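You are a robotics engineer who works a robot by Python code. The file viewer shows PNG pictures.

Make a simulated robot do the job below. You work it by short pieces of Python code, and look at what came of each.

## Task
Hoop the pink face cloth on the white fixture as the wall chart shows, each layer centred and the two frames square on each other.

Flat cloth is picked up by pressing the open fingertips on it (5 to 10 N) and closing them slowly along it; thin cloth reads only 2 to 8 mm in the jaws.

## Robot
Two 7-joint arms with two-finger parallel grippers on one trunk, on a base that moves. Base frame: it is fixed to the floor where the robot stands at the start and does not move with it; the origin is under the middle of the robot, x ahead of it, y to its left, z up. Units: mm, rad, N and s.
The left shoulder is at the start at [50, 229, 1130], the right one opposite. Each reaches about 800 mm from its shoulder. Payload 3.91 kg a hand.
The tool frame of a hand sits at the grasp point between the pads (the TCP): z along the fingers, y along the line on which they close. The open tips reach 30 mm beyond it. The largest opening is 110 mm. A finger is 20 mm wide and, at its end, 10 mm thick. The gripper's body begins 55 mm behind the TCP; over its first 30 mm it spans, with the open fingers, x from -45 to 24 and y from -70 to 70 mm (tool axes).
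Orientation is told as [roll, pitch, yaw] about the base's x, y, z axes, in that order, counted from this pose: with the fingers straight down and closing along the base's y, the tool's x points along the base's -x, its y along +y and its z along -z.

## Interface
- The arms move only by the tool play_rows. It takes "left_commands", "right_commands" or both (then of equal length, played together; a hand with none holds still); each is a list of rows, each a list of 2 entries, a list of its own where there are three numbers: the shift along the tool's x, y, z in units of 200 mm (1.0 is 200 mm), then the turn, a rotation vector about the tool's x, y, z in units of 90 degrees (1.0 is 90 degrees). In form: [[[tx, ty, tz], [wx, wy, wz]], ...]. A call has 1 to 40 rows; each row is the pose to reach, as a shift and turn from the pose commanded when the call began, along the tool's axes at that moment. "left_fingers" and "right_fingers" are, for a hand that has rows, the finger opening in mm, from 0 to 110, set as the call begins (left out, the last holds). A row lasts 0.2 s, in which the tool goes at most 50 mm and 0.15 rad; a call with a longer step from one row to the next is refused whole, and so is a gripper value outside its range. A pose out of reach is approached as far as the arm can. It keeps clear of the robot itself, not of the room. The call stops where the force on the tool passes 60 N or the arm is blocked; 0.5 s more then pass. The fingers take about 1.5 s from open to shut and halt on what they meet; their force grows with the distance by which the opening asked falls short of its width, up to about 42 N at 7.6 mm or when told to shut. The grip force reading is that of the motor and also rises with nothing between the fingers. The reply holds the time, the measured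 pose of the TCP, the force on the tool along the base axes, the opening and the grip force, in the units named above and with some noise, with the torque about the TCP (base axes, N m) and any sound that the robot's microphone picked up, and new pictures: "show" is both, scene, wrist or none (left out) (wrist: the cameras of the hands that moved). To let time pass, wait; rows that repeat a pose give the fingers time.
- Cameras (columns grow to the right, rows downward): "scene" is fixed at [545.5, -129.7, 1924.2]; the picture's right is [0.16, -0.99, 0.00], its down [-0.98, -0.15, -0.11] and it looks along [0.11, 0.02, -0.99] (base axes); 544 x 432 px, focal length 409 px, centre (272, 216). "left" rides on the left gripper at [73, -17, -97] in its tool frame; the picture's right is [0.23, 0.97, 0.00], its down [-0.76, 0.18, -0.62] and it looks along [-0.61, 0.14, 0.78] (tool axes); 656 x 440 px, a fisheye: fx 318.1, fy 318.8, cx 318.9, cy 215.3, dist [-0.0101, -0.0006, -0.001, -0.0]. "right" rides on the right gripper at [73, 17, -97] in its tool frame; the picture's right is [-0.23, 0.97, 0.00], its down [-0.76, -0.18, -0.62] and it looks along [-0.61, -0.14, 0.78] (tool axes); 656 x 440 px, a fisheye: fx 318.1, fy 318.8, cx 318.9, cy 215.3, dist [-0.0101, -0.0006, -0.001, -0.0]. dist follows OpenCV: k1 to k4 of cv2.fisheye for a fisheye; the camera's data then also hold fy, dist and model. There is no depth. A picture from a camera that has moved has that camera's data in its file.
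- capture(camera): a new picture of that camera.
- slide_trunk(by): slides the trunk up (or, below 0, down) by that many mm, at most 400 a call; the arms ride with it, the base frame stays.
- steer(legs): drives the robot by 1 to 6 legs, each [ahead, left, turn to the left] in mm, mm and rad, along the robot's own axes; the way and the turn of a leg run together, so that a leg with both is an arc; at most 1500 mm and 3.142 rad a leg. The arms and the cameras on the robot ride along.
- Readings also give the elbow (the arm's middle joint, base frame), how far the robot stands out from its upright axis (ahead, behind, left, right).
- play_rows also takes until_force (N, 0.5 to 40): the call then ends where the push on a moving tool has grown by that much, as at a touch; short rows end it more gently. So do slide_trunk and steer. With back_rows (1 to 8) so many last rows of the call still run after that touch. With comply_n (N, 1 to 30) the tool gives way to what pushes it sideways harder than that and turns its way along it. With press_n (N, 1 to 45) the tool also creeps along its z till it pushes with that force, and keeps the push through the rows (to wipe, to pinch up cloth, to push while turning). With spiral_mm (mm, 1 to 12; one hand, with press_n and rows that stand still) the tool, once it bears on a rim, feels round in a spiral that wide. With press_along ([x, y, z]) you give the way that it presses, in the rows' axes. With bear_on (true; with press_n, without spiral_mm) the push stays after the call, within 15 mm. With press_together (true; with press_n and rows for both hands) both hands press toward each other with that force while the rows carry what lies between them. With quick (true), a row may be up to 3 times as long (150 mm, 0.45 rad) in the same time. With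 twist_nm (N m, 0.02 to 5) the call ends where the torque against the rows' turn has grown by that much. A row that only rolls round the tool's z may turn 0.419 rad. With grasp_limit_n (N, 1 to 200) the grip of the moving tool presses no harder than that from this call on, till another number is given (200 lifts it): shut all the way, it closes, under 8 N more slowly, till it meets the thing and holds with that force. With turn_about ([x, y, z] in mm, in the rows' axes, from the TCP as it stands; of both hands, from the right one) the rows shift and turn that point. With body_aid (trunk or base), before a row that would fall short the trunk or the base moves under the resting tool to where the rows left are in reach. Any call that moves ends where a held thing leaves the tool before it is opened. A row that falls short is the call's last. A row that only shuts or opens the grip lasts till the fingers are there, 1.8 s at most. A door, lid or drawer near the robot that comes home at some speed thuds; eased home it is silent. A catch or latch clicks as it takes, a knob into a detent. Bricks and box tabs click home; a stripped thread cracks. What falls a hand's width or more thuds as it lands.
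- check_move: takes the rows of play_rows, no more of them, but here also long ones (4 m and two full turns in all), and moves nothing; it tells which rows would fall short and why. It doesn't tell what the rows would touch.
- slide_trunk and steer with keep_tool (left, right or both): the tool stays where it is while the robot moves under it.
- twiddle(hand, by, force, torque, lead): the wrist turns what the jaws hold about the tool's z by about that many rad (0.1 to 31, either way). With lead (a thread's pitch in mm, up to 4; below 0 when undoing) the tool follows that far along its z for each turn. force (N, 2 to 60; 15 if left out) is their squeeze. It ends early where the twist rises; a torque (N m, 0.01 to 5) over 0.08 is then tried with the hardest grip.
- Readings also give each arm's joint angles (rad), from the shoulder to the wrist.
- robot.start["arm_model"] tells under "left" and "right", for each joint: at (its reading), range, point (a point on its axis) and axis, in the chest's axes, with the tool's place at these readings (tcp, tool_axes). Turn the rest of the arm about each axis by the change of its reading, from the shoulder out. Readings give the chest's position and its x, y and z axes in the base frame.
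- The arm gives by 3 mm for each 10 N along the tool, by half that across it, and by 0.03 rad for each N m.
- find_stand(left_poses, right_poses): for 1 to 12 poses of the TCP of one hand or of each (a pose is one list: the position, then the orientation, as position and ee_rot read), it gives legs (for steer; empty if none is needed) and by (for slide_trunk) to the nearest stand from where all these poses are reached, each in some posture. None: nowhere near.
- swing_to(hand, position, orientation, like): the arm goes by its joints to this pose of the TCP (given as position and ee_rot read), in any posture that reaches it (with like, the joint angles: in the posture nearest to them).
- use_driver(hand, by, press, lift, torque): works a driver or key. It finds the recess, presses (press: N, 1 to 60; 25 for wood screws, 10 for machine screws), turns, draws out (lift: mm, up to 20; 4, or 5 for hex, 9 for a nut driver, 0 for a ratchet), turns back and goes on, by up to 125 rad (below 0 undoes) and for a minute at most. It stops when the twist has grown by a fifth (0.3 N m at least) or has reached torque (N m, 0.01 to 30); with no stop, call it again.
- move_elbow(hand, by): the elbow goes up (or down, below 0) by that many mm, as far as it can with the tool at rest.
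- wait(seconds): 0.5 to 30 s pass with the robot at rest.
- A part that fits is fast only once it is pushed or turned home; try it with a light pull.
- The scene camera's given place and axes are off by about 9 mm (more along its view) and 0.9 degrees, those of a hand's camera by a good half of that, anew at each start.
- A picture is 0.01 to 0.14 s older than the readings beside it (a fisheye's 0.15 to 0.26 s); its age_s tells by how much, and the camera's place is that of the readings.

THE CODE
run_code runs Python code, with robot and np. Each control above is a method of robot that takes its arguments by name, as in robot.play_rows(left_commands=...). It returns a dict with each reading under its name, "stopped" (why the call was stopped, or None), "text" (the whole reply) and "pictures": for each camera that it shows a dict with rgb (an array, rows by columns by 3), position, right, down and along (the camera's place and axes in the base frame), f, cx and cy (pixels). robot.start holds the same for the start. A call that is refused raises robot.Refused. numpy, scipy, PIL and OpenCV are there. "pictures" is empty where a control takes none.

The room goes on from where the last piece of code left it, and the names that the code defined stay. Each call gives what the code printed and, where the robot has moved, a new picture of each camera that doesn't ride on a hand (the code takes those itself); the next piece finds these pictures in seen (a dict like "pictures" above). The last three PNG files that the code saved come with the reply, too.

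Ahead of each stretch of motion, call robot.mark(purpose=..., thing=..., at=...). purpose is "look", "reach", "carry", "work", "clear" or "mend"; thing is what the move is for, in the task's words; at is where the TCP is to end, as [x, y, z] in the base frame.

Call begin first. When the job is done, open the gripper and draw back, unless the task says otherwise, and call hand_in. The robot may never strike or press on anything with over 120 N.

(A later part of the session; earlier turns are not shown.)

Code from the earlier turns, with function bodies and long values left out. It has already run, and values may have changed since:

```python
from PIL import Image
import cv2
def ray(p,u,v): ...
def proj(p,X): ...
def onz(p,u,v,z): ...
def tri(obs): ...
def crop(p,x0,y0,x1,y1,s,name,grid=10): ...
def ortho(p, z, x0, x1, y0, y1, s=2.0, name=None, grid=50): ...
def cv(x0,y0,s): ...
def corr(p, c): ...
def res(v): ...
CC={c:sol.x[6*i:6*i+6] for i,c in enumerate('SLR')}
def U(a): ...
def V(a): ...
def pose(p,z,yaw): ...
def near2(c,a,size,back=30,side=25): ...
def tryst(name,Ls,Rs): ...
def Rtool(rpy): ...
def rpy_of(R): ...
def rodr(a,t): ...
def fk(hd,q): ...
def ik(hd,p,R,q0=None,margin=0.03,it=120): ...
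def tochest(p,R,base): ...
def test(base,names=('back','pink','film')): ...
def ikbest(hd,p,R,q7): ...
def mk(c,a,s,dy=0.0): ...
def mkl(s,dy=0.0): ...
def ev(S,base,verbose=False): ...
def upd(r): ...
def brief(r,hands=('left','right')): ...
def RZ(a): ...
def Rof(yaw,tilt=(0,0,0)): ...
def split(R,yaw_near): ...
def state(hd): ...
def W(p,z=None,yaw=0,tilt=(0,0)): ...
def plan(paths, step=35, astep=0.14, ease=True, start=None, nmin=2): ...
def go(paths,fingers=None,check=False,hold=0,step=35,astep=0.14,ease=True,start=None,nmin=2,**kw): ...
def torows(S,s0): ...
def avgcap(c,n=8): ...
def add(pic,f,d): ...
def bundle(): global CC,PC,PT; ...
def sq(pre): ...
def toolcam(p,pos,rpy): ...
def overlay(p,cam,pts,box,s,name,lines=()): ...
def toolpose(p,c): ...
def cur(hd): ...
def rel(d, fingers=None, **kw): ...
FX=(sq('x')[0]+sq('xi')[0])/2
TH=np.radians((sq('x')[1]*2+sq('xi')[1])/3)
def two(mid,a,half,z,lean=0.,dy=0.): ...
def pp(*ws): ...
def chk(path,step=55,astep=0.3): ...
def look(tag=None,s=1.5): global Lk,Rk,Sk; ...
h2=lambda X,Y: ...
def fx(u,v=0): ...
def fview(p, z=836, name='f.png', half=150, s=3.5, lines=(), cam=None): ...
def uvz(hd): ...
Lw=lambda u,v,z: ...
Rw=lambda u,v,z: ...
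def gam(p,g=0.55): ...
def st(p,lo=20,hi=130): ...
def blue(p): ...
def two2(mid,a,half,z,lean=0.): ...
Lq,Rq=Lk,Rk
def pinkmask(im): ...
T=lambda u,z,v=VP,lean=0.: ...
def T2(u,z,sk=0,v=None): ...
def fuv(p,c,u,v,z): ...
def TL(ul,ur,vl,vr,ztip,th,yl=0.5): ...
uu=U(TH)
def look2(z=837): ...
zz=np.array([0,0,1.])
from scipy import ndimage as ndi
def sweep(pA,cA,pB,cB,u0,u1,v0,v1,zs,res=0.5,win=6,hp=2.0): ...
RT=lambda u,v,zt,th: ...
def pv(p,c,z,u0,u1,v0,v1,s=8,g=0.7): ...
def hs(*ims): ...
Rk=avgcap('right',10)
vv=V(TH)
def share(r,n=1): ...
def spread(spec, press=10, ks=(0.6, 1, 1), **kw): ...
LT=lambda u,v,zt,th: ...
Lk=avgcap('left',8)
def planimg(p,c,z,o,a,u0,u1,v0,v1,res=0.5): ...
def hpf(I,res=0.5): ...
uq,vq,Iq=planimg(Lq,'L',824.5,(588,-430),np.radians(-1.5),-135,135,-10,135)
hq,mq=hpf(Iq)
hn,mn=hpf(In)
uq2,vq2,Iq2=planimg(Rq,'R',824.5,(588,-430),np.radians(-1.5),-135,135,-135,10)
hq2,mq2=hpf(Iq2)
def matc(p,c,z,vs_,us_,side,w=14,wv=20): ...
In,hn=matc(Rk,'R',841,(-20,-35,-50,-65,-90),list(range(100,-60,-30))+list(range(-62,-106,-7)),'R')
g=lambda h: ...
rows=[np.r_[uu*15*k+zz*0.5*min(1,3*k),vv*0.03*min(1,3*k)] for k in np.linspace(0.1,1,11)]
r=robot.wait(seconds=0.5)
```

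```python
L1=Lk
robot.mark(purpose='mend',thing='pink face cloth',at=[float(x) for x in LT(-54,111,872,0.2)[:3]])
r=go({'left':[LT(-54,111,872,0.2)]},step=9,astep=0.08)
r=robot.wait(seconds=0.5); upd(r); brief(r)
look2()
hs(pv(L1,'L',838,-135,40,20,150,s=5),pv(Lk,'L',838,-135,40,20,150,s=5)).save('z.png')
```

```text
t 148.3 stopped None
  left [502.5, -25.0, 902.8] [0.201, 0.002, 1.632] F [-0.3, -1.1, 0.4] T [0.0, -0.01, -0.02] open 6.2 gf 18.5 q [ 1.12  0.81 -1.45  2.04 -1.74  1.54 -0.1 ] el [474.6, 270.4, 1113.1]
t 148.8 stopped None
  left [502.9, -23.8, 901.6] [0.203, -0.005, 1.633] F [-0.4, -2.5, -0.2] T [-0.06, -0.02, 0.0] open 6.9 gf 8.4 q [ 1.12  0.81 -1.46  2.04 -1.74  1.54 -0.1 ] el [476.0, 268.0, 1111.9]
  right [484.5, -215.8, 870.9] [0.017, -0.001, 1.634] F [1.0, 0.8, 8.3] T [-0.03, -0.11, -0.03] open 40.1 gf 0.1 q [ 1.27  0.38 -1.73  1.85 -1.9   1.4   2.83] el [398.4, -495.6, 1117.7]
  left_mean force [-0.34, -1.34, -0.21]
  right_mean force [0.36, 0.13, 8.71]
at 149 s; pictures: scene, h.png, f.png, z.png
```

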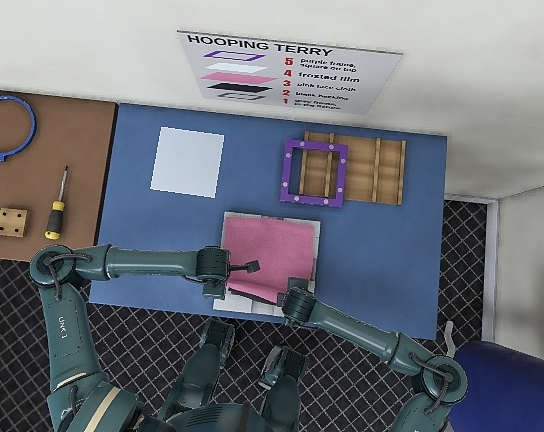

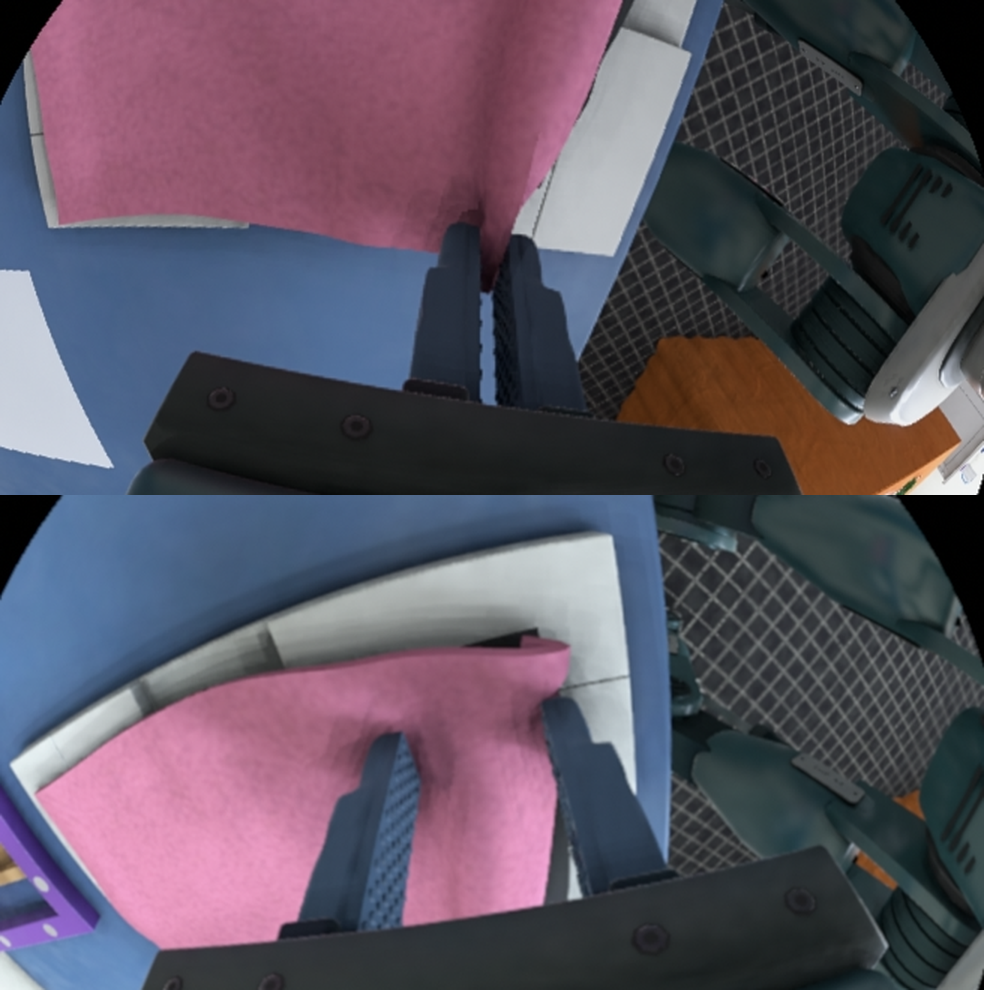

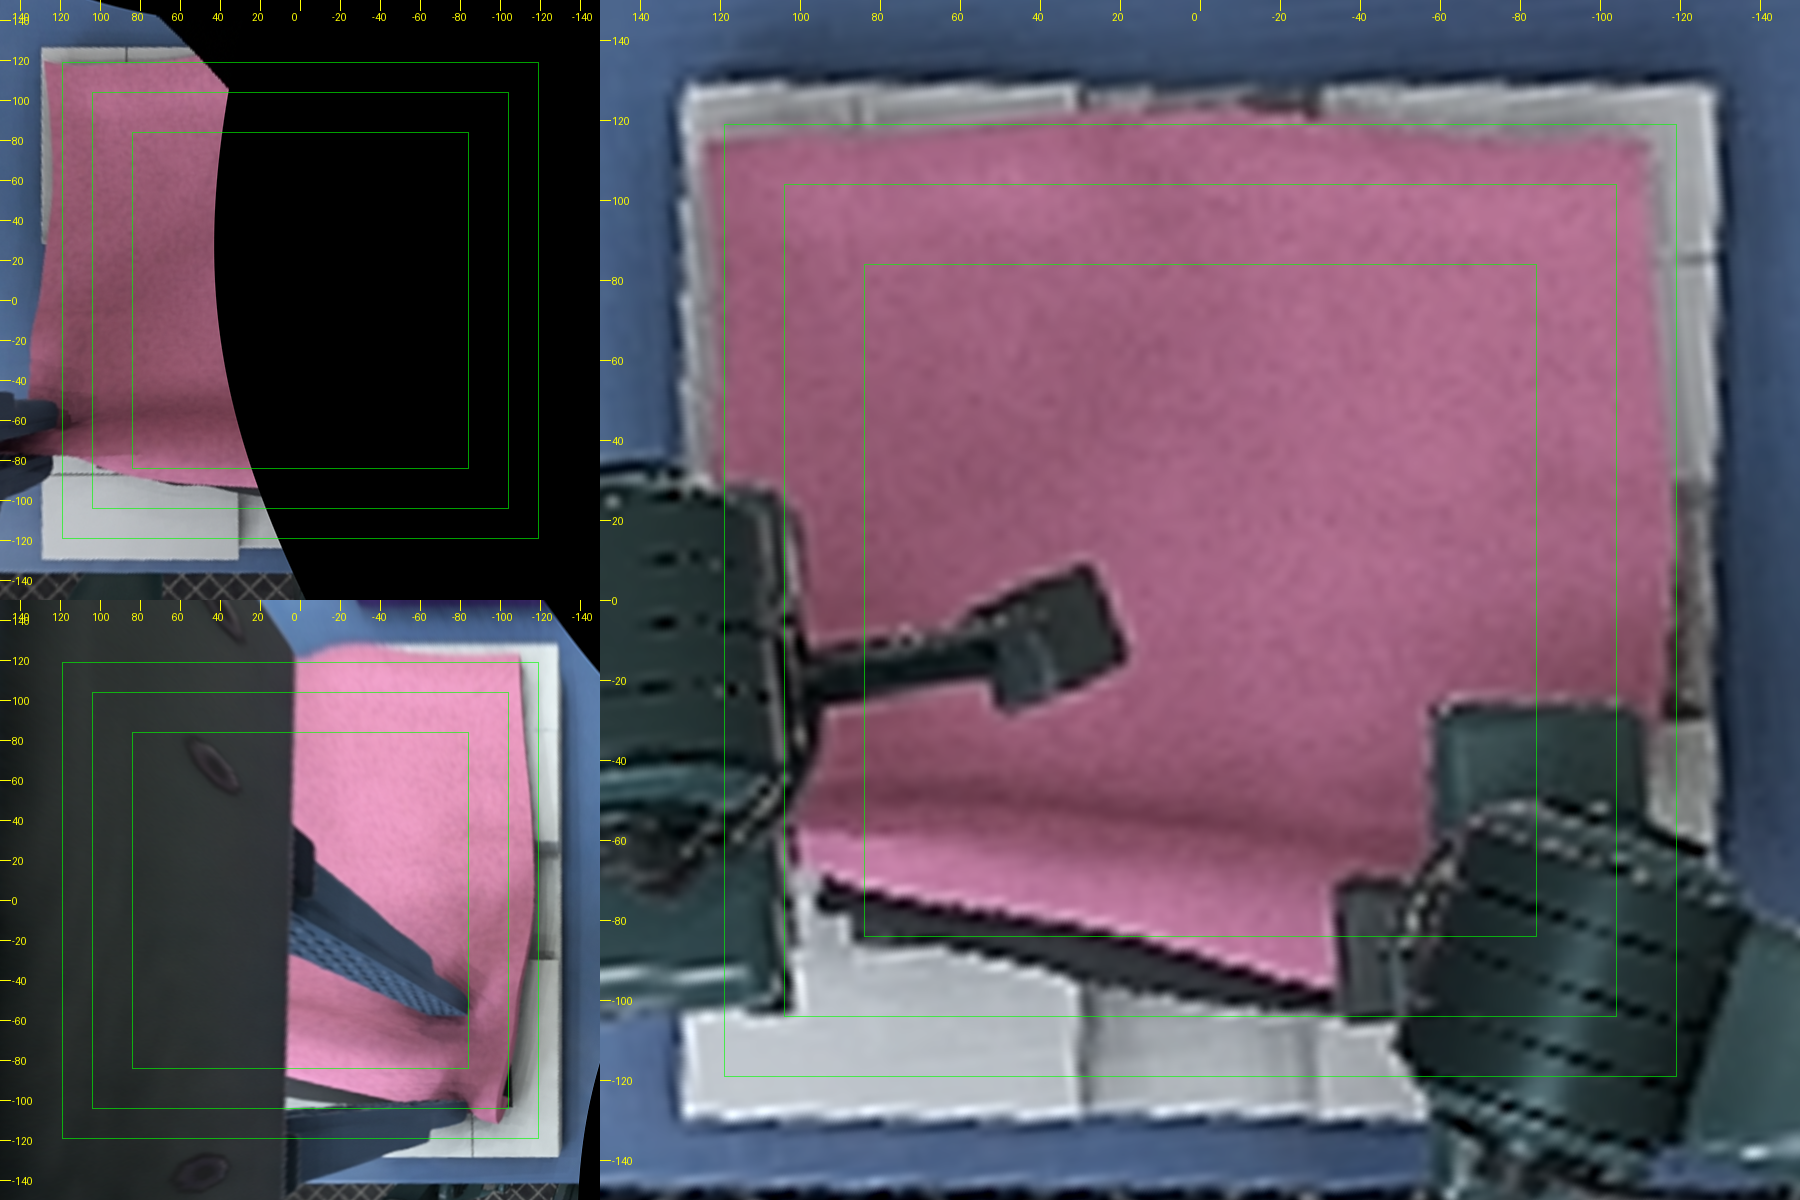

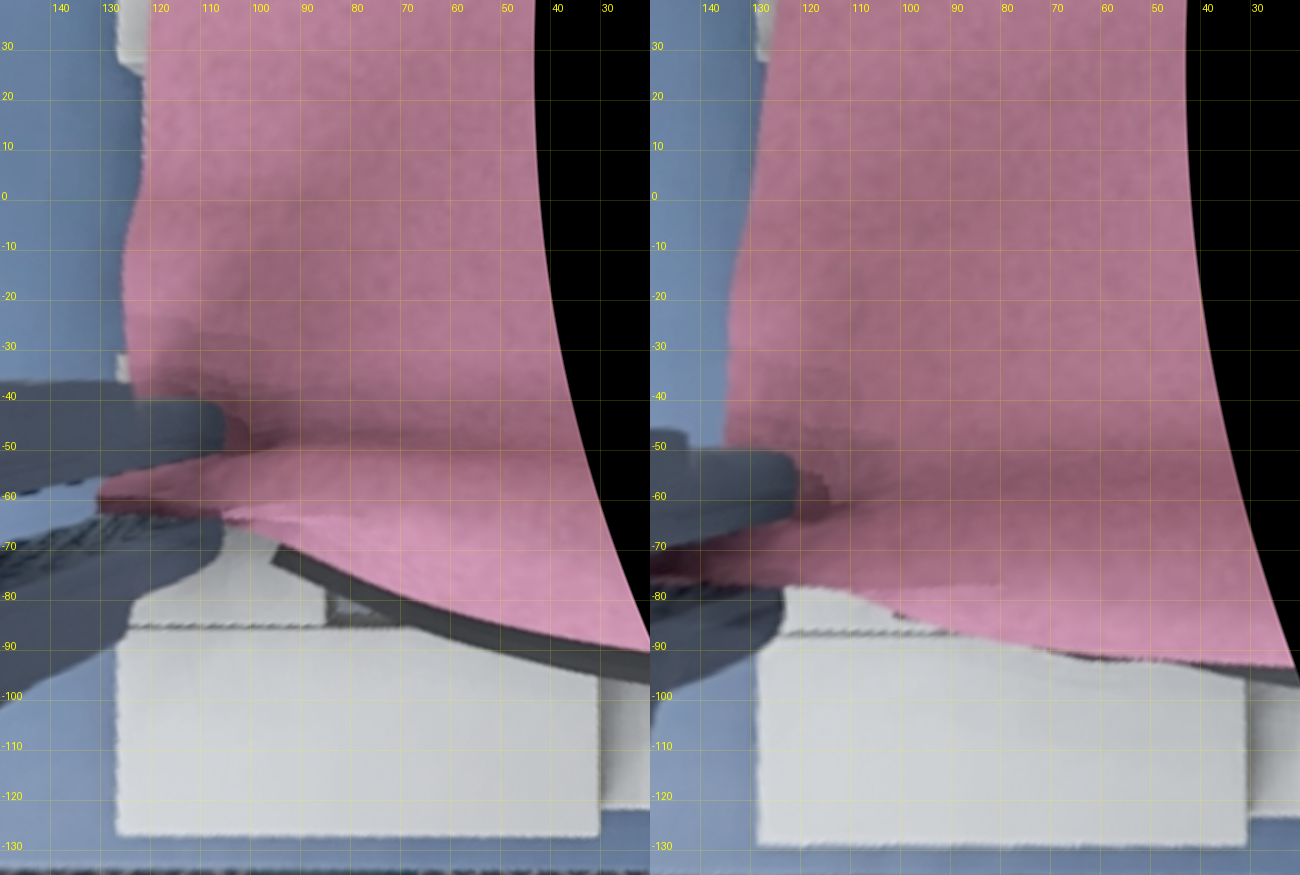

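```python
robot.mark(purpose='mend',thing='pink face cloth',at=[float(x) for x in LT(-50,114,840,0.0)[:3]])
r=go({'left':[LT(-58,113,852,0.2),LT(-57,114,845,0.12),LT(-50,114,842,0.02)]},step=8,astep=0.08)
r=rel({'left':[-zz*2]*4},press_n=7)
share(r)
look2()
hs(pv(L1,'L',838,-135,40,20,150,s=5),pv(Lk,'L',838,-135,40,20,150,s=5)).save('z.png')
```

```text
t 150.3 stopped None
  left [501.5, -24.6, 874.6] [0.022, 0.005, 1.638] F [-1.5, 0.0, 4.0] T [-0.05, 0.11, -0.01] open 7.2 gf 9.1 q [ 1.07  0.82 -1.52  2.11 -2.01  1.47  0.  ] el [470.9, 270.9, 1099.1]
t 151.4 stopped None
  left [502.1, -24.8, 871.0] [0.019, 0.006, 1.641] F [0.2, -0.9, 5.8] T [-0.05, 0.08, 0.02] open 7.7 gf 6.1 q [ 1.06  0.82 -1.52  2.11 -2.02  1.47  0.  ] el [469.8, 269.6, 1101.1]
  left_mean force [-0.48, -0.96, 4.94]
  right_mean force [0.4, -0.29, 8.84]
left [-48.7 112.1 871. ] tilt 0.020 Fu -0.5 Fz 4.9  cop u -12.9 v -3.4 (tips ±9) far share -0.23
right [-78.9 -77.4 870.5] tilt 0.017 Fu 0.4 Fz 8.8  cop u 14.9 v -2.2 (tips ±25) far share 0.80
at 151 s; pictures: scene, h.png, f.png, z.png
```

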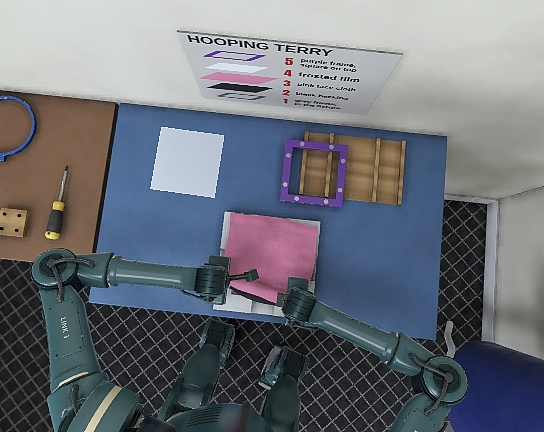

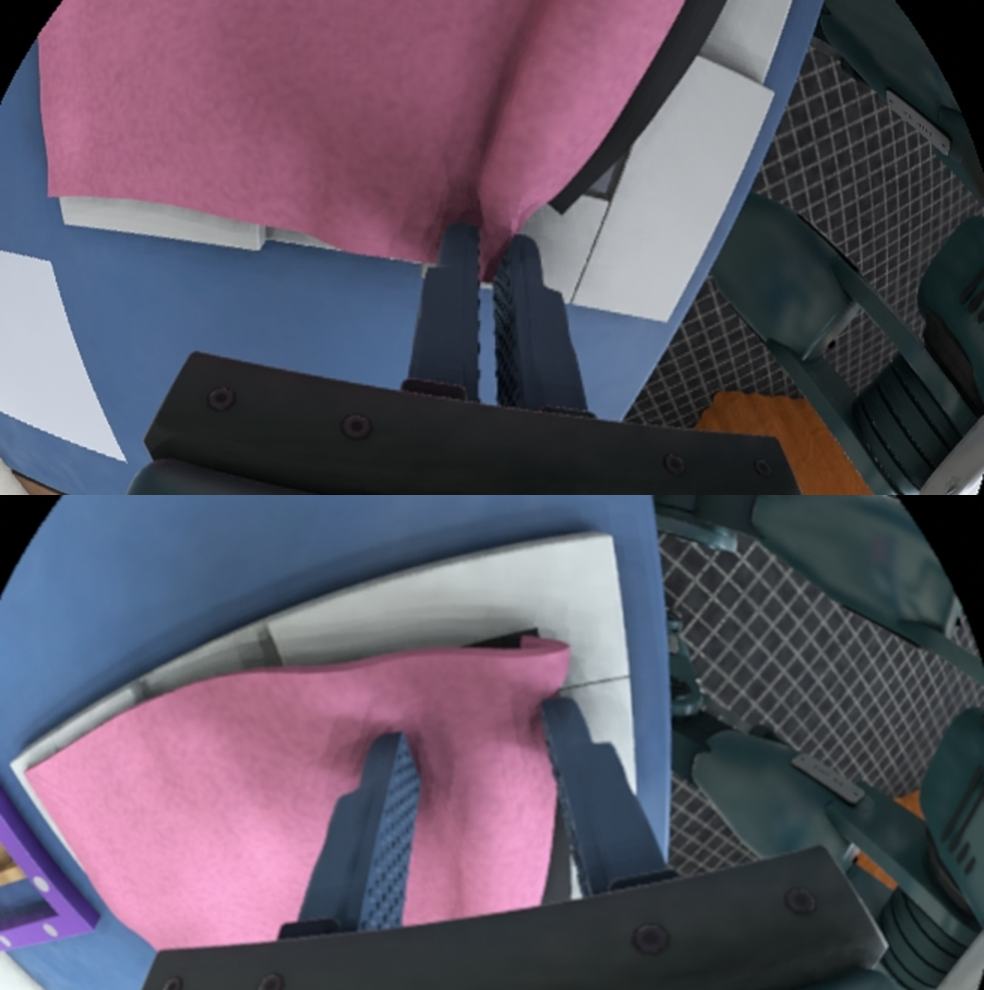

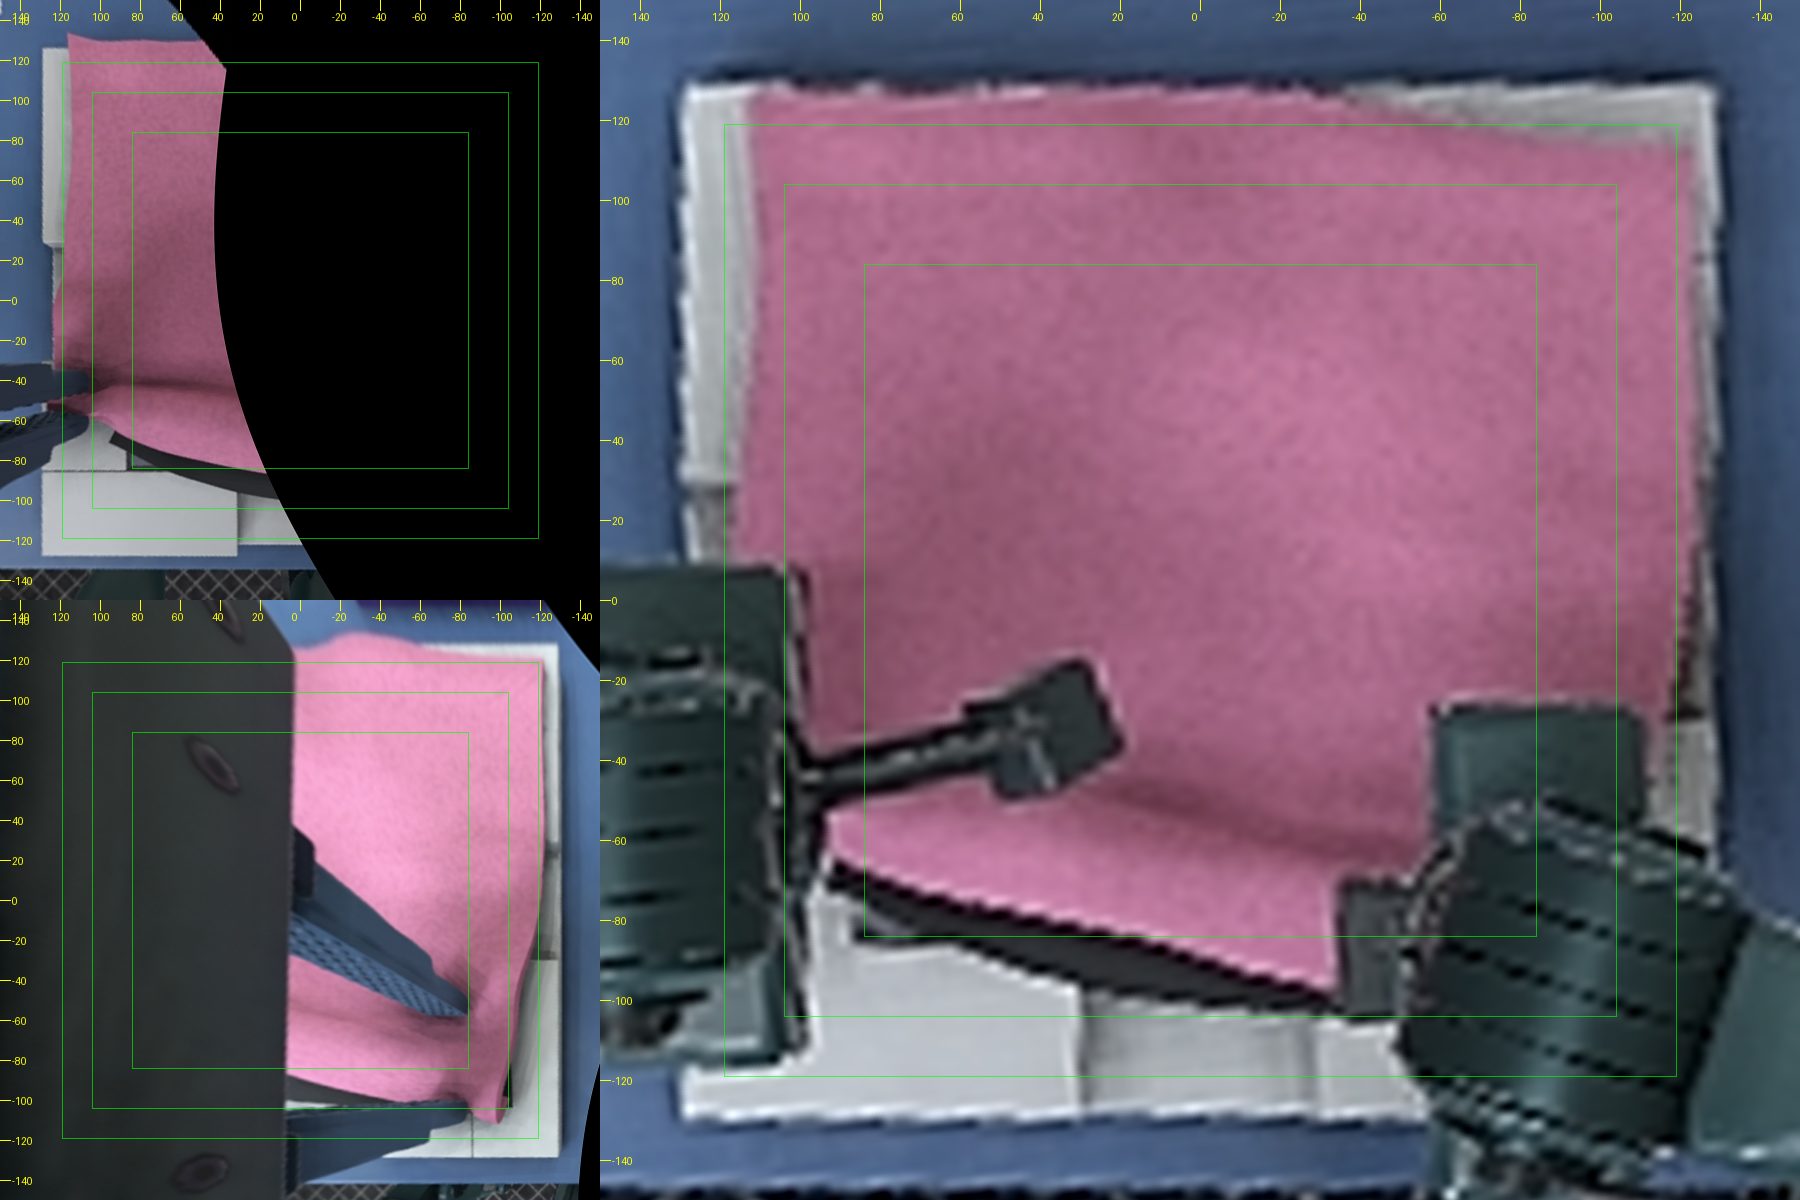

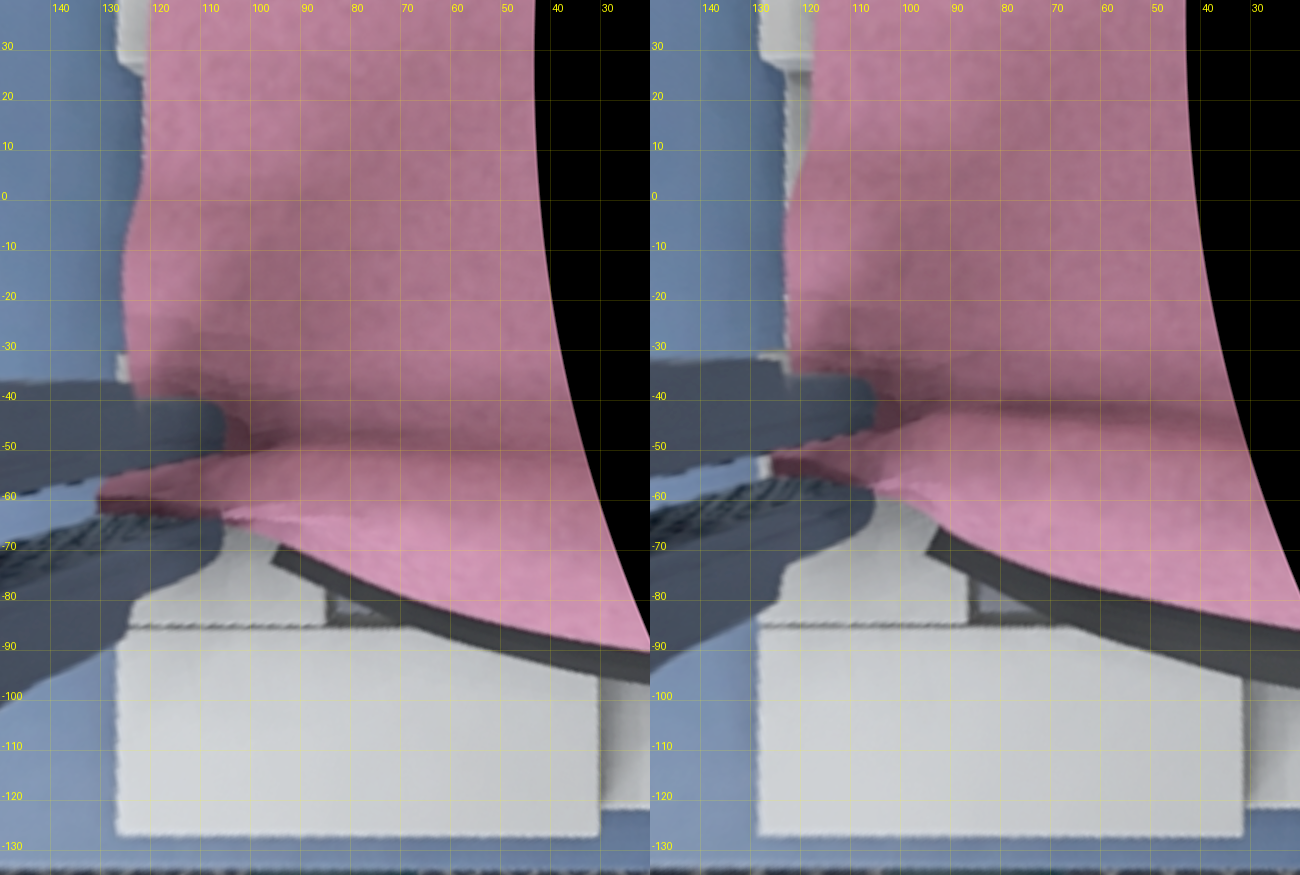

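```python
robot.mark(purpose='mend',thing='pink face cloth',at=[float(x) for x in LT(-66,114,840,0.0)[:3]])
r=spread({'left':(36,0.01,-3)},press=6,ks=(0.35,0.7,1,1),grasp_limit_n=12)
r=robot.wait(seconds=0.5); upd(r); share(r)
look2()
hs(pv(L1,'L',838,-135,40,20,150,s=5),pv(Lk,'L',838,-135,40,20,150,s=5)).save('z.png')
```

```text
t 152.6 stopped None
  left [486.6, -23.9, 869.7] [0.002, 0.005, 1.64] F [1.6, 0.6, 3.5] T [0.02, -0.04, 0.0] open 36.0 gf 0.0 q [ 1.04  0.82 -1.54  2.17 -2.06  1.48  0.06] el [469.0, 273.9, 1096.4]
left [-64.1 112.7 869.7] tilt 0.001 Fu 1.6 Fz 3.5  cop u -2.2 v 0.7 (tips ±23) far share 0.45
right [-78.9 -77.4 870.5] tilt 0.017 Fu 0.2 Fz 7.8  cop u 18.8 v -2.6 (tips ±25) far share 0.88
left [-64.1 112.6 869.6] tilt 0.001 Fu 1.3 Fz 3.9  cop u 0.7 v 4.6 (tips ±23) far share 0.52
right [-78.9 -77.4 870.5] tilt 0.017 Fu 0.3 Fz 8.9  cop u 18.1 v -4.5 (tips ±25) far share 0.86
at 153 s; pictures: scene, h.png, f.png, z.png
```

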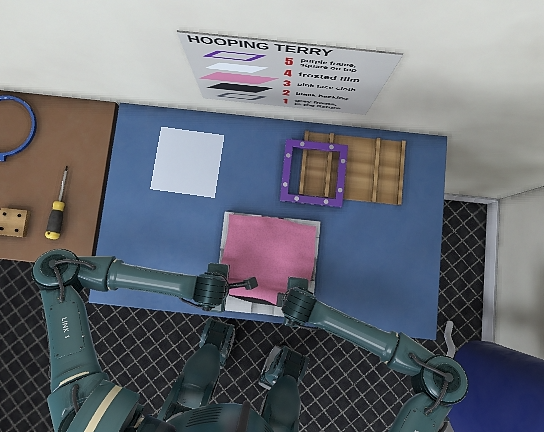

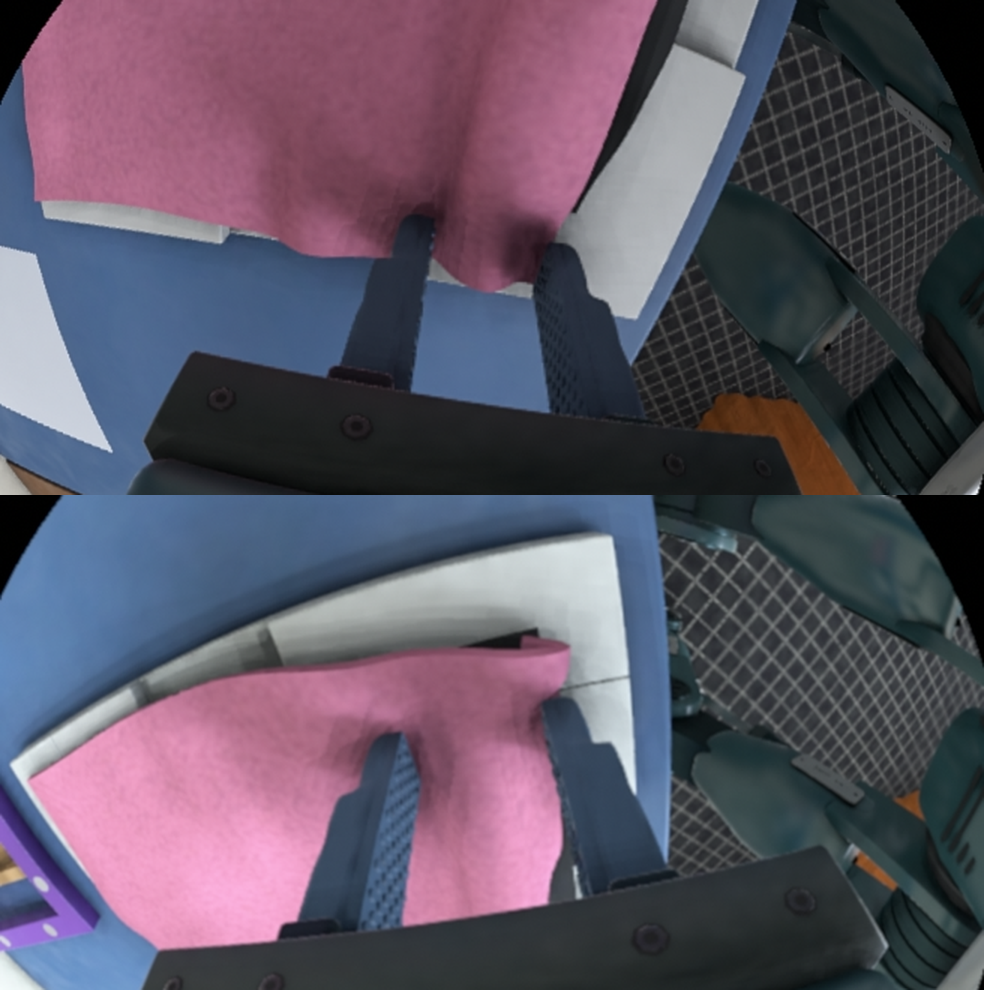

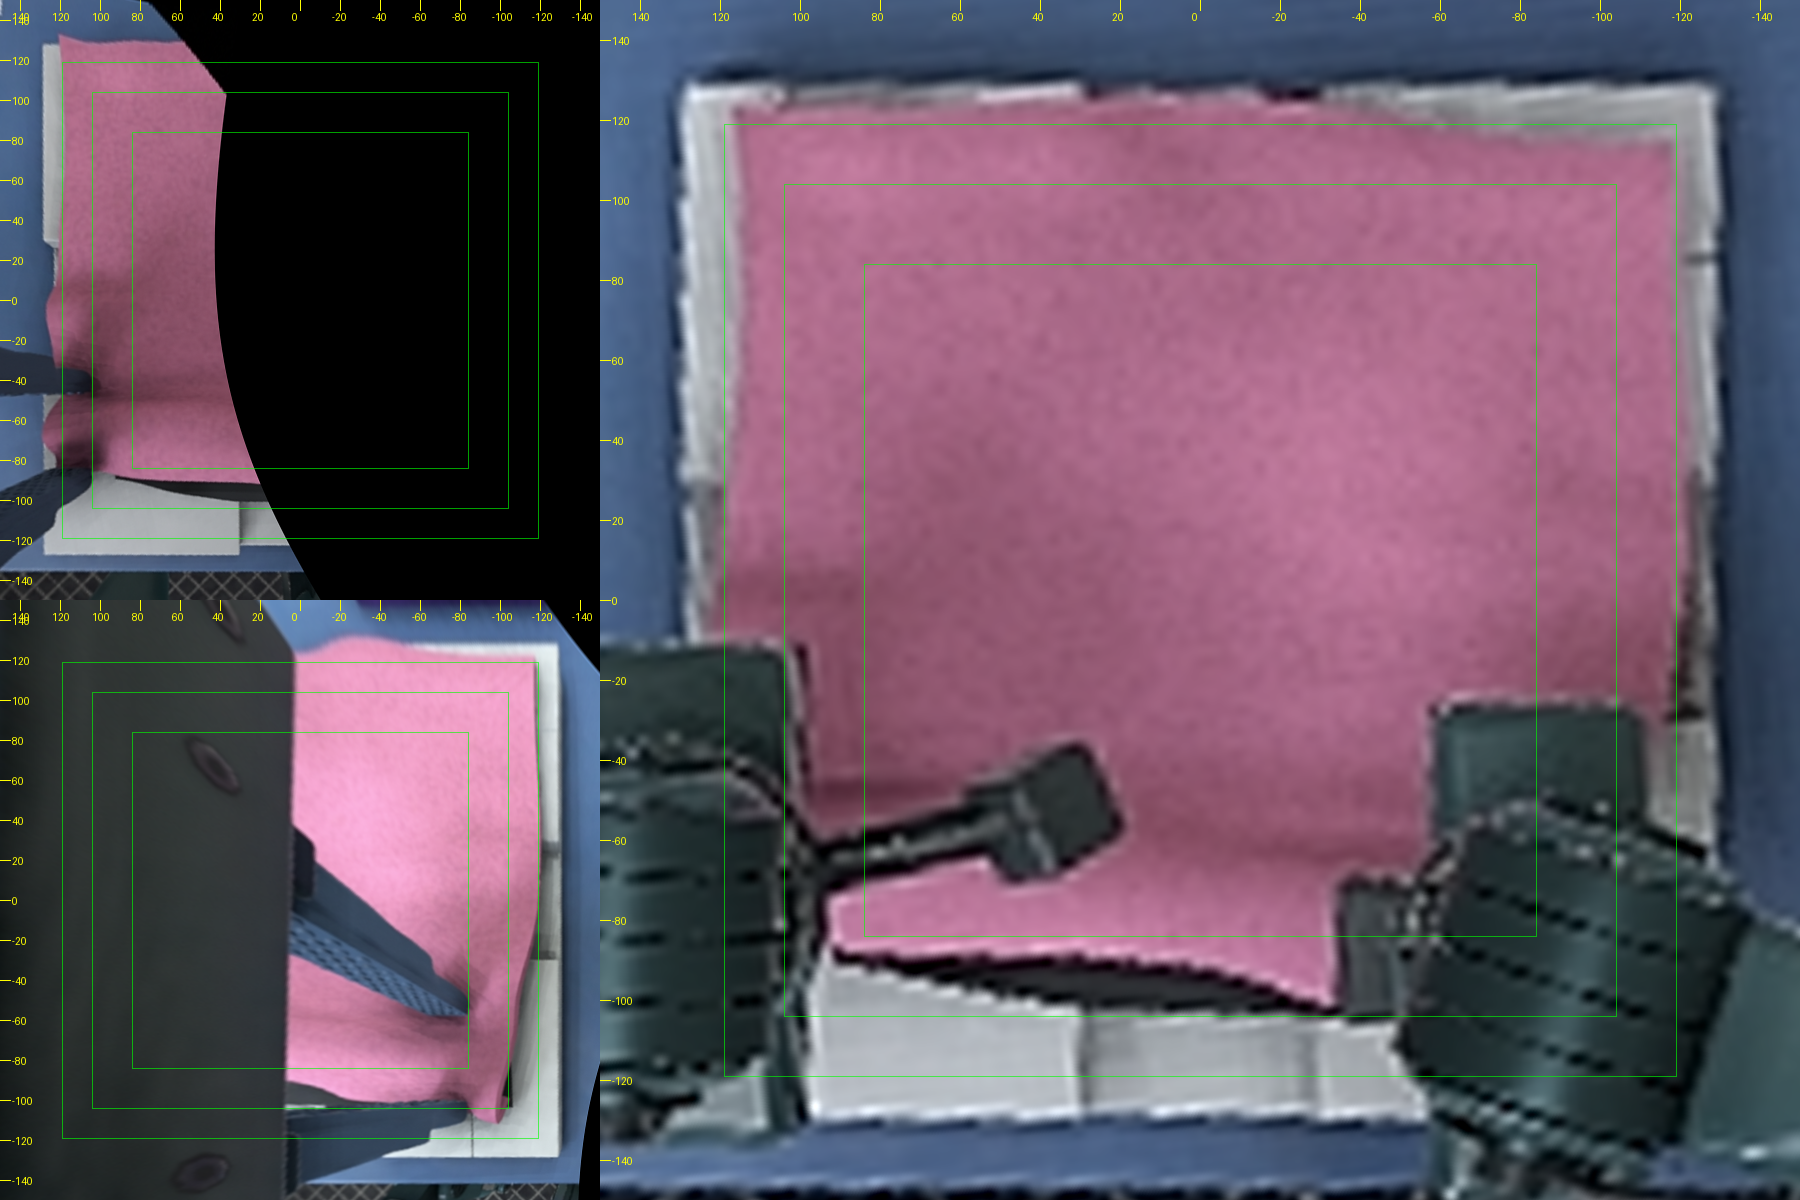

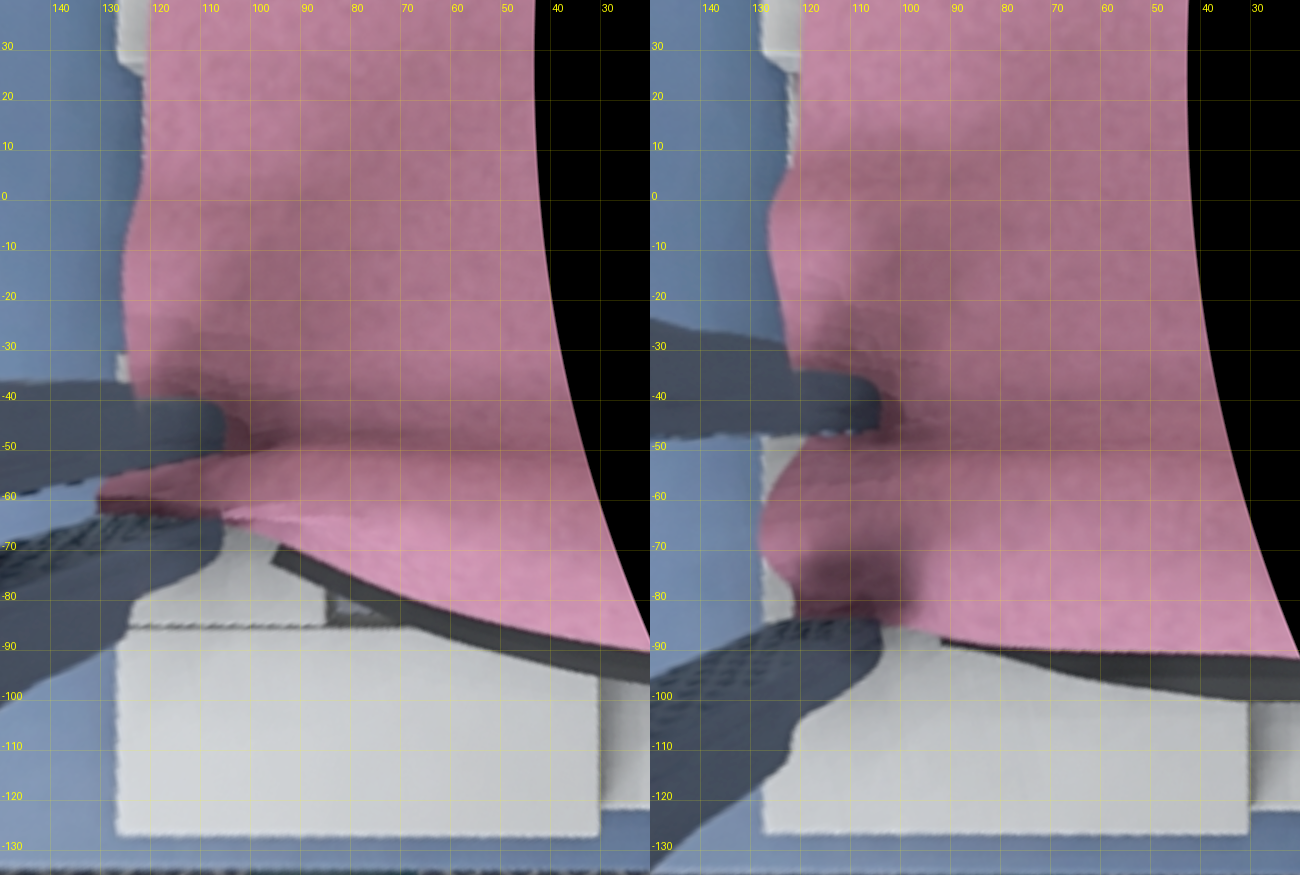

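```python
Lk=avgcap('left',10)
def matc2(p,c,zs,v,us_,side,w=10,wv=24,thr=0.4):
    v0,v1=(-10,135) if side=='L' else (-135,10)
    H,uq_,vq_=(hq,uq,vq) if side=='L' else (hq2,uq2,vq2)
    HN={z:hpf(planimg(p,c,z,FX,TH,-135,135,v0,v1)[2]) for z in zs}
    for u in us_:
        best=(-1,)
        for z in zs:
            hn,mn=HN[z]; i=int((135-u)/.5); j=int((v1-v)/.5); T0=hn[i-w:i+w,j-wv:j+wv]
            if mn[i-w:i+w,j-wv:j+wv].mean()<0.9: continue
            T0=T0-T0.mean(1,keepdims=True)
            for sc in (1,1.15,1.3,1.5):
                T_=cv2.resize(T0,(2*wv,int(2*w*sc)))
                R_=cv2.matchTemplate(H,T_,cv2.TM_CCOEFF_NORMED); h2_=T_.shape[0]//2
                A,B=np.meshgrid(uq_[h2_:h2_+R_.shape[0]],vq_[wv:wv+R_.shape[1]],indexing='ij'); R_[(A-u>5)|(A-u<-40)|(abs(B-v+5)>14)]=-1
                mm=cv2.boxFilter((H!=0).astype(np.float32),-1,T_.shape[::-1])[h2_:h2_+R_.shape[0],wv:wv+R_.shape[1]]; R_[mm<0.9]=-1
                k=np.unravel_index(R_.argmax(),R_.shape)
                if R_.max()>best[0]: best=(R_.max(),z,sc,A[k],B[k])
        if best[0]>thr: print(' u',u,'v',v,'ncc %.2f z %d sc %.2f -> %.1f %.1f'%best)
for v in (80,55): matc2(Lk,'L',(840,848,856),v,[20,-10,-30,-40,-58,-64,-70,-76,-81],'L')
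```

```text
u 20 v 80 ncc 0.78 z 848 sc 1.15 -> 18.0 78.5
 u -10 v 80 ncc 0.63 z 848 sc 1.00 -> -15.0 77.0
 u -30 v 80 ncc 0.52 z 848 sc 1.00 -> -56.0 66.5
 u -40 v 80 ncc 0.67 z 840 sc 1.00 -> -48.0 72.5
 u -58 v 80 ncc 0.64 z 856 sc 1.00 -> -74.0 73.5
 u -64 v 80 ncc 0.68 z 856 sc 1.00 -> -80.0 73.5
 u -70 v 80 ncc 0.64 z 840 sc 1.00 -> -82.5 68.0
 u -76 v 80 ncc 0.55 z 848 sc 1.00 -> -90.0 71.0
 u -81 v 80 ncc 0.43 z 840 sc 1.15 -> -103.5 62.5
 u 20 v 55 ncc 0.65 z 840 sc 1.15 -> -20.0 38.5
 u -10 v 55 ncc 0.62 z 856 sc 1.15 -> -10.5 53.5
 u -30 v 55 ncc 0.76 z 840 sc 1.00 -> -36.0 49.0
 u -40 v 55 ncc 0.65 z 840 sc 1.30 -> -47.0 48.0
 u -58 v 55 ncc 0.79 z 856 sc 1.00 -> -74.0 48.5
 u -64 v 55 ncc 0.76 z 856 sc 1.00 -> -80.0 48.0
 u -70 v 55 ncc 0.83 z 856 sc 1.00 -> -85.5 48.0
 u -76 v 55 ncc 0.80 z 848 sc 1.00 -> -89.0 46.5
 u -81 v 55 ncc 0.60 z 840 sc 1.00 -> -91.5 45.5
at 153 s; pictures: none, as the robot has not moved
```

```python
robot.mark(purpose='mend',thing='black backing',at=[float(x) for x in LT(-50,82,841,0.02)[:3]])
r=rel({'left':[zz*7,zz*18]})
r=go({'left':[LT(-56,100,866,0.0),LT(-46,82,864,0.02),LT(-47,82,853,0.02),LT(-51,82,845,0.02)]},fingers={'left':60},step=12)
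r=rel({'left':[-uu*1-zz*2]*4},press_n=10)
share(r)
look2()
hs(pv(L1,'L',838,-135,40,20,150,s=5),pv(Lk,'L',838,-135,40,20,150,s=5)).save('z.png')
```

```text
t 154.1 stopped None
  left [484.2, -26.0, 886.7] [0.006, 0.001, 1.64] F [0.0, 0.5, 0.0] T [0.02, 0.01, 0.03] open 36.0 gf 0.0 q [ 1.07  0.82 -1.52  2.2  -2.02  1.52  0.08] el [469.1, 274.1, 1101.4]
t 156.2 stopped None
  left [502.4, -53.1, 873.6] [0.02, 0.002, 1.634] F [-0.1, -0.4, 1.2] T [0.01, 0.02, 0.01] open 59.9 gf 0.6 q [ 1.07  0.72 -1.51  2.06 -2.01  1.51  0.04] el [483.5, 244.8, 1092.2]
t 157.2 stopped None
  left [502.6, -53.8, 872.0] [0.023, 0.001, 1.635] F [0.3, 1.0, 9.3] T [0.01, 0.2, 0.0] open 59.9 gf 0.1 q [ 1.06  0.71 -1.52  2.06 -2.01  1.5   0.04] el [483.4, 244.2, 1091.7]
  left_mean force [0.4, 0.92, 8.89]
  right_mean force [0.9, -0.35, 8.89]
left [-50.4  82.4 871.3] tilt 0.024 Fu 0.5 Fz 8.9  cop u -23.2 v -0.4 (tips ±35) far share 0.17
right [-79.  -77.4 870.4] tilt 0.016 Fu 0.9 Fz 8.9  cop u 13.2 v -0.8 (tips ±25) far share 0.76
at 157 s; pictures: scene, h.png, f.png, z.png
```

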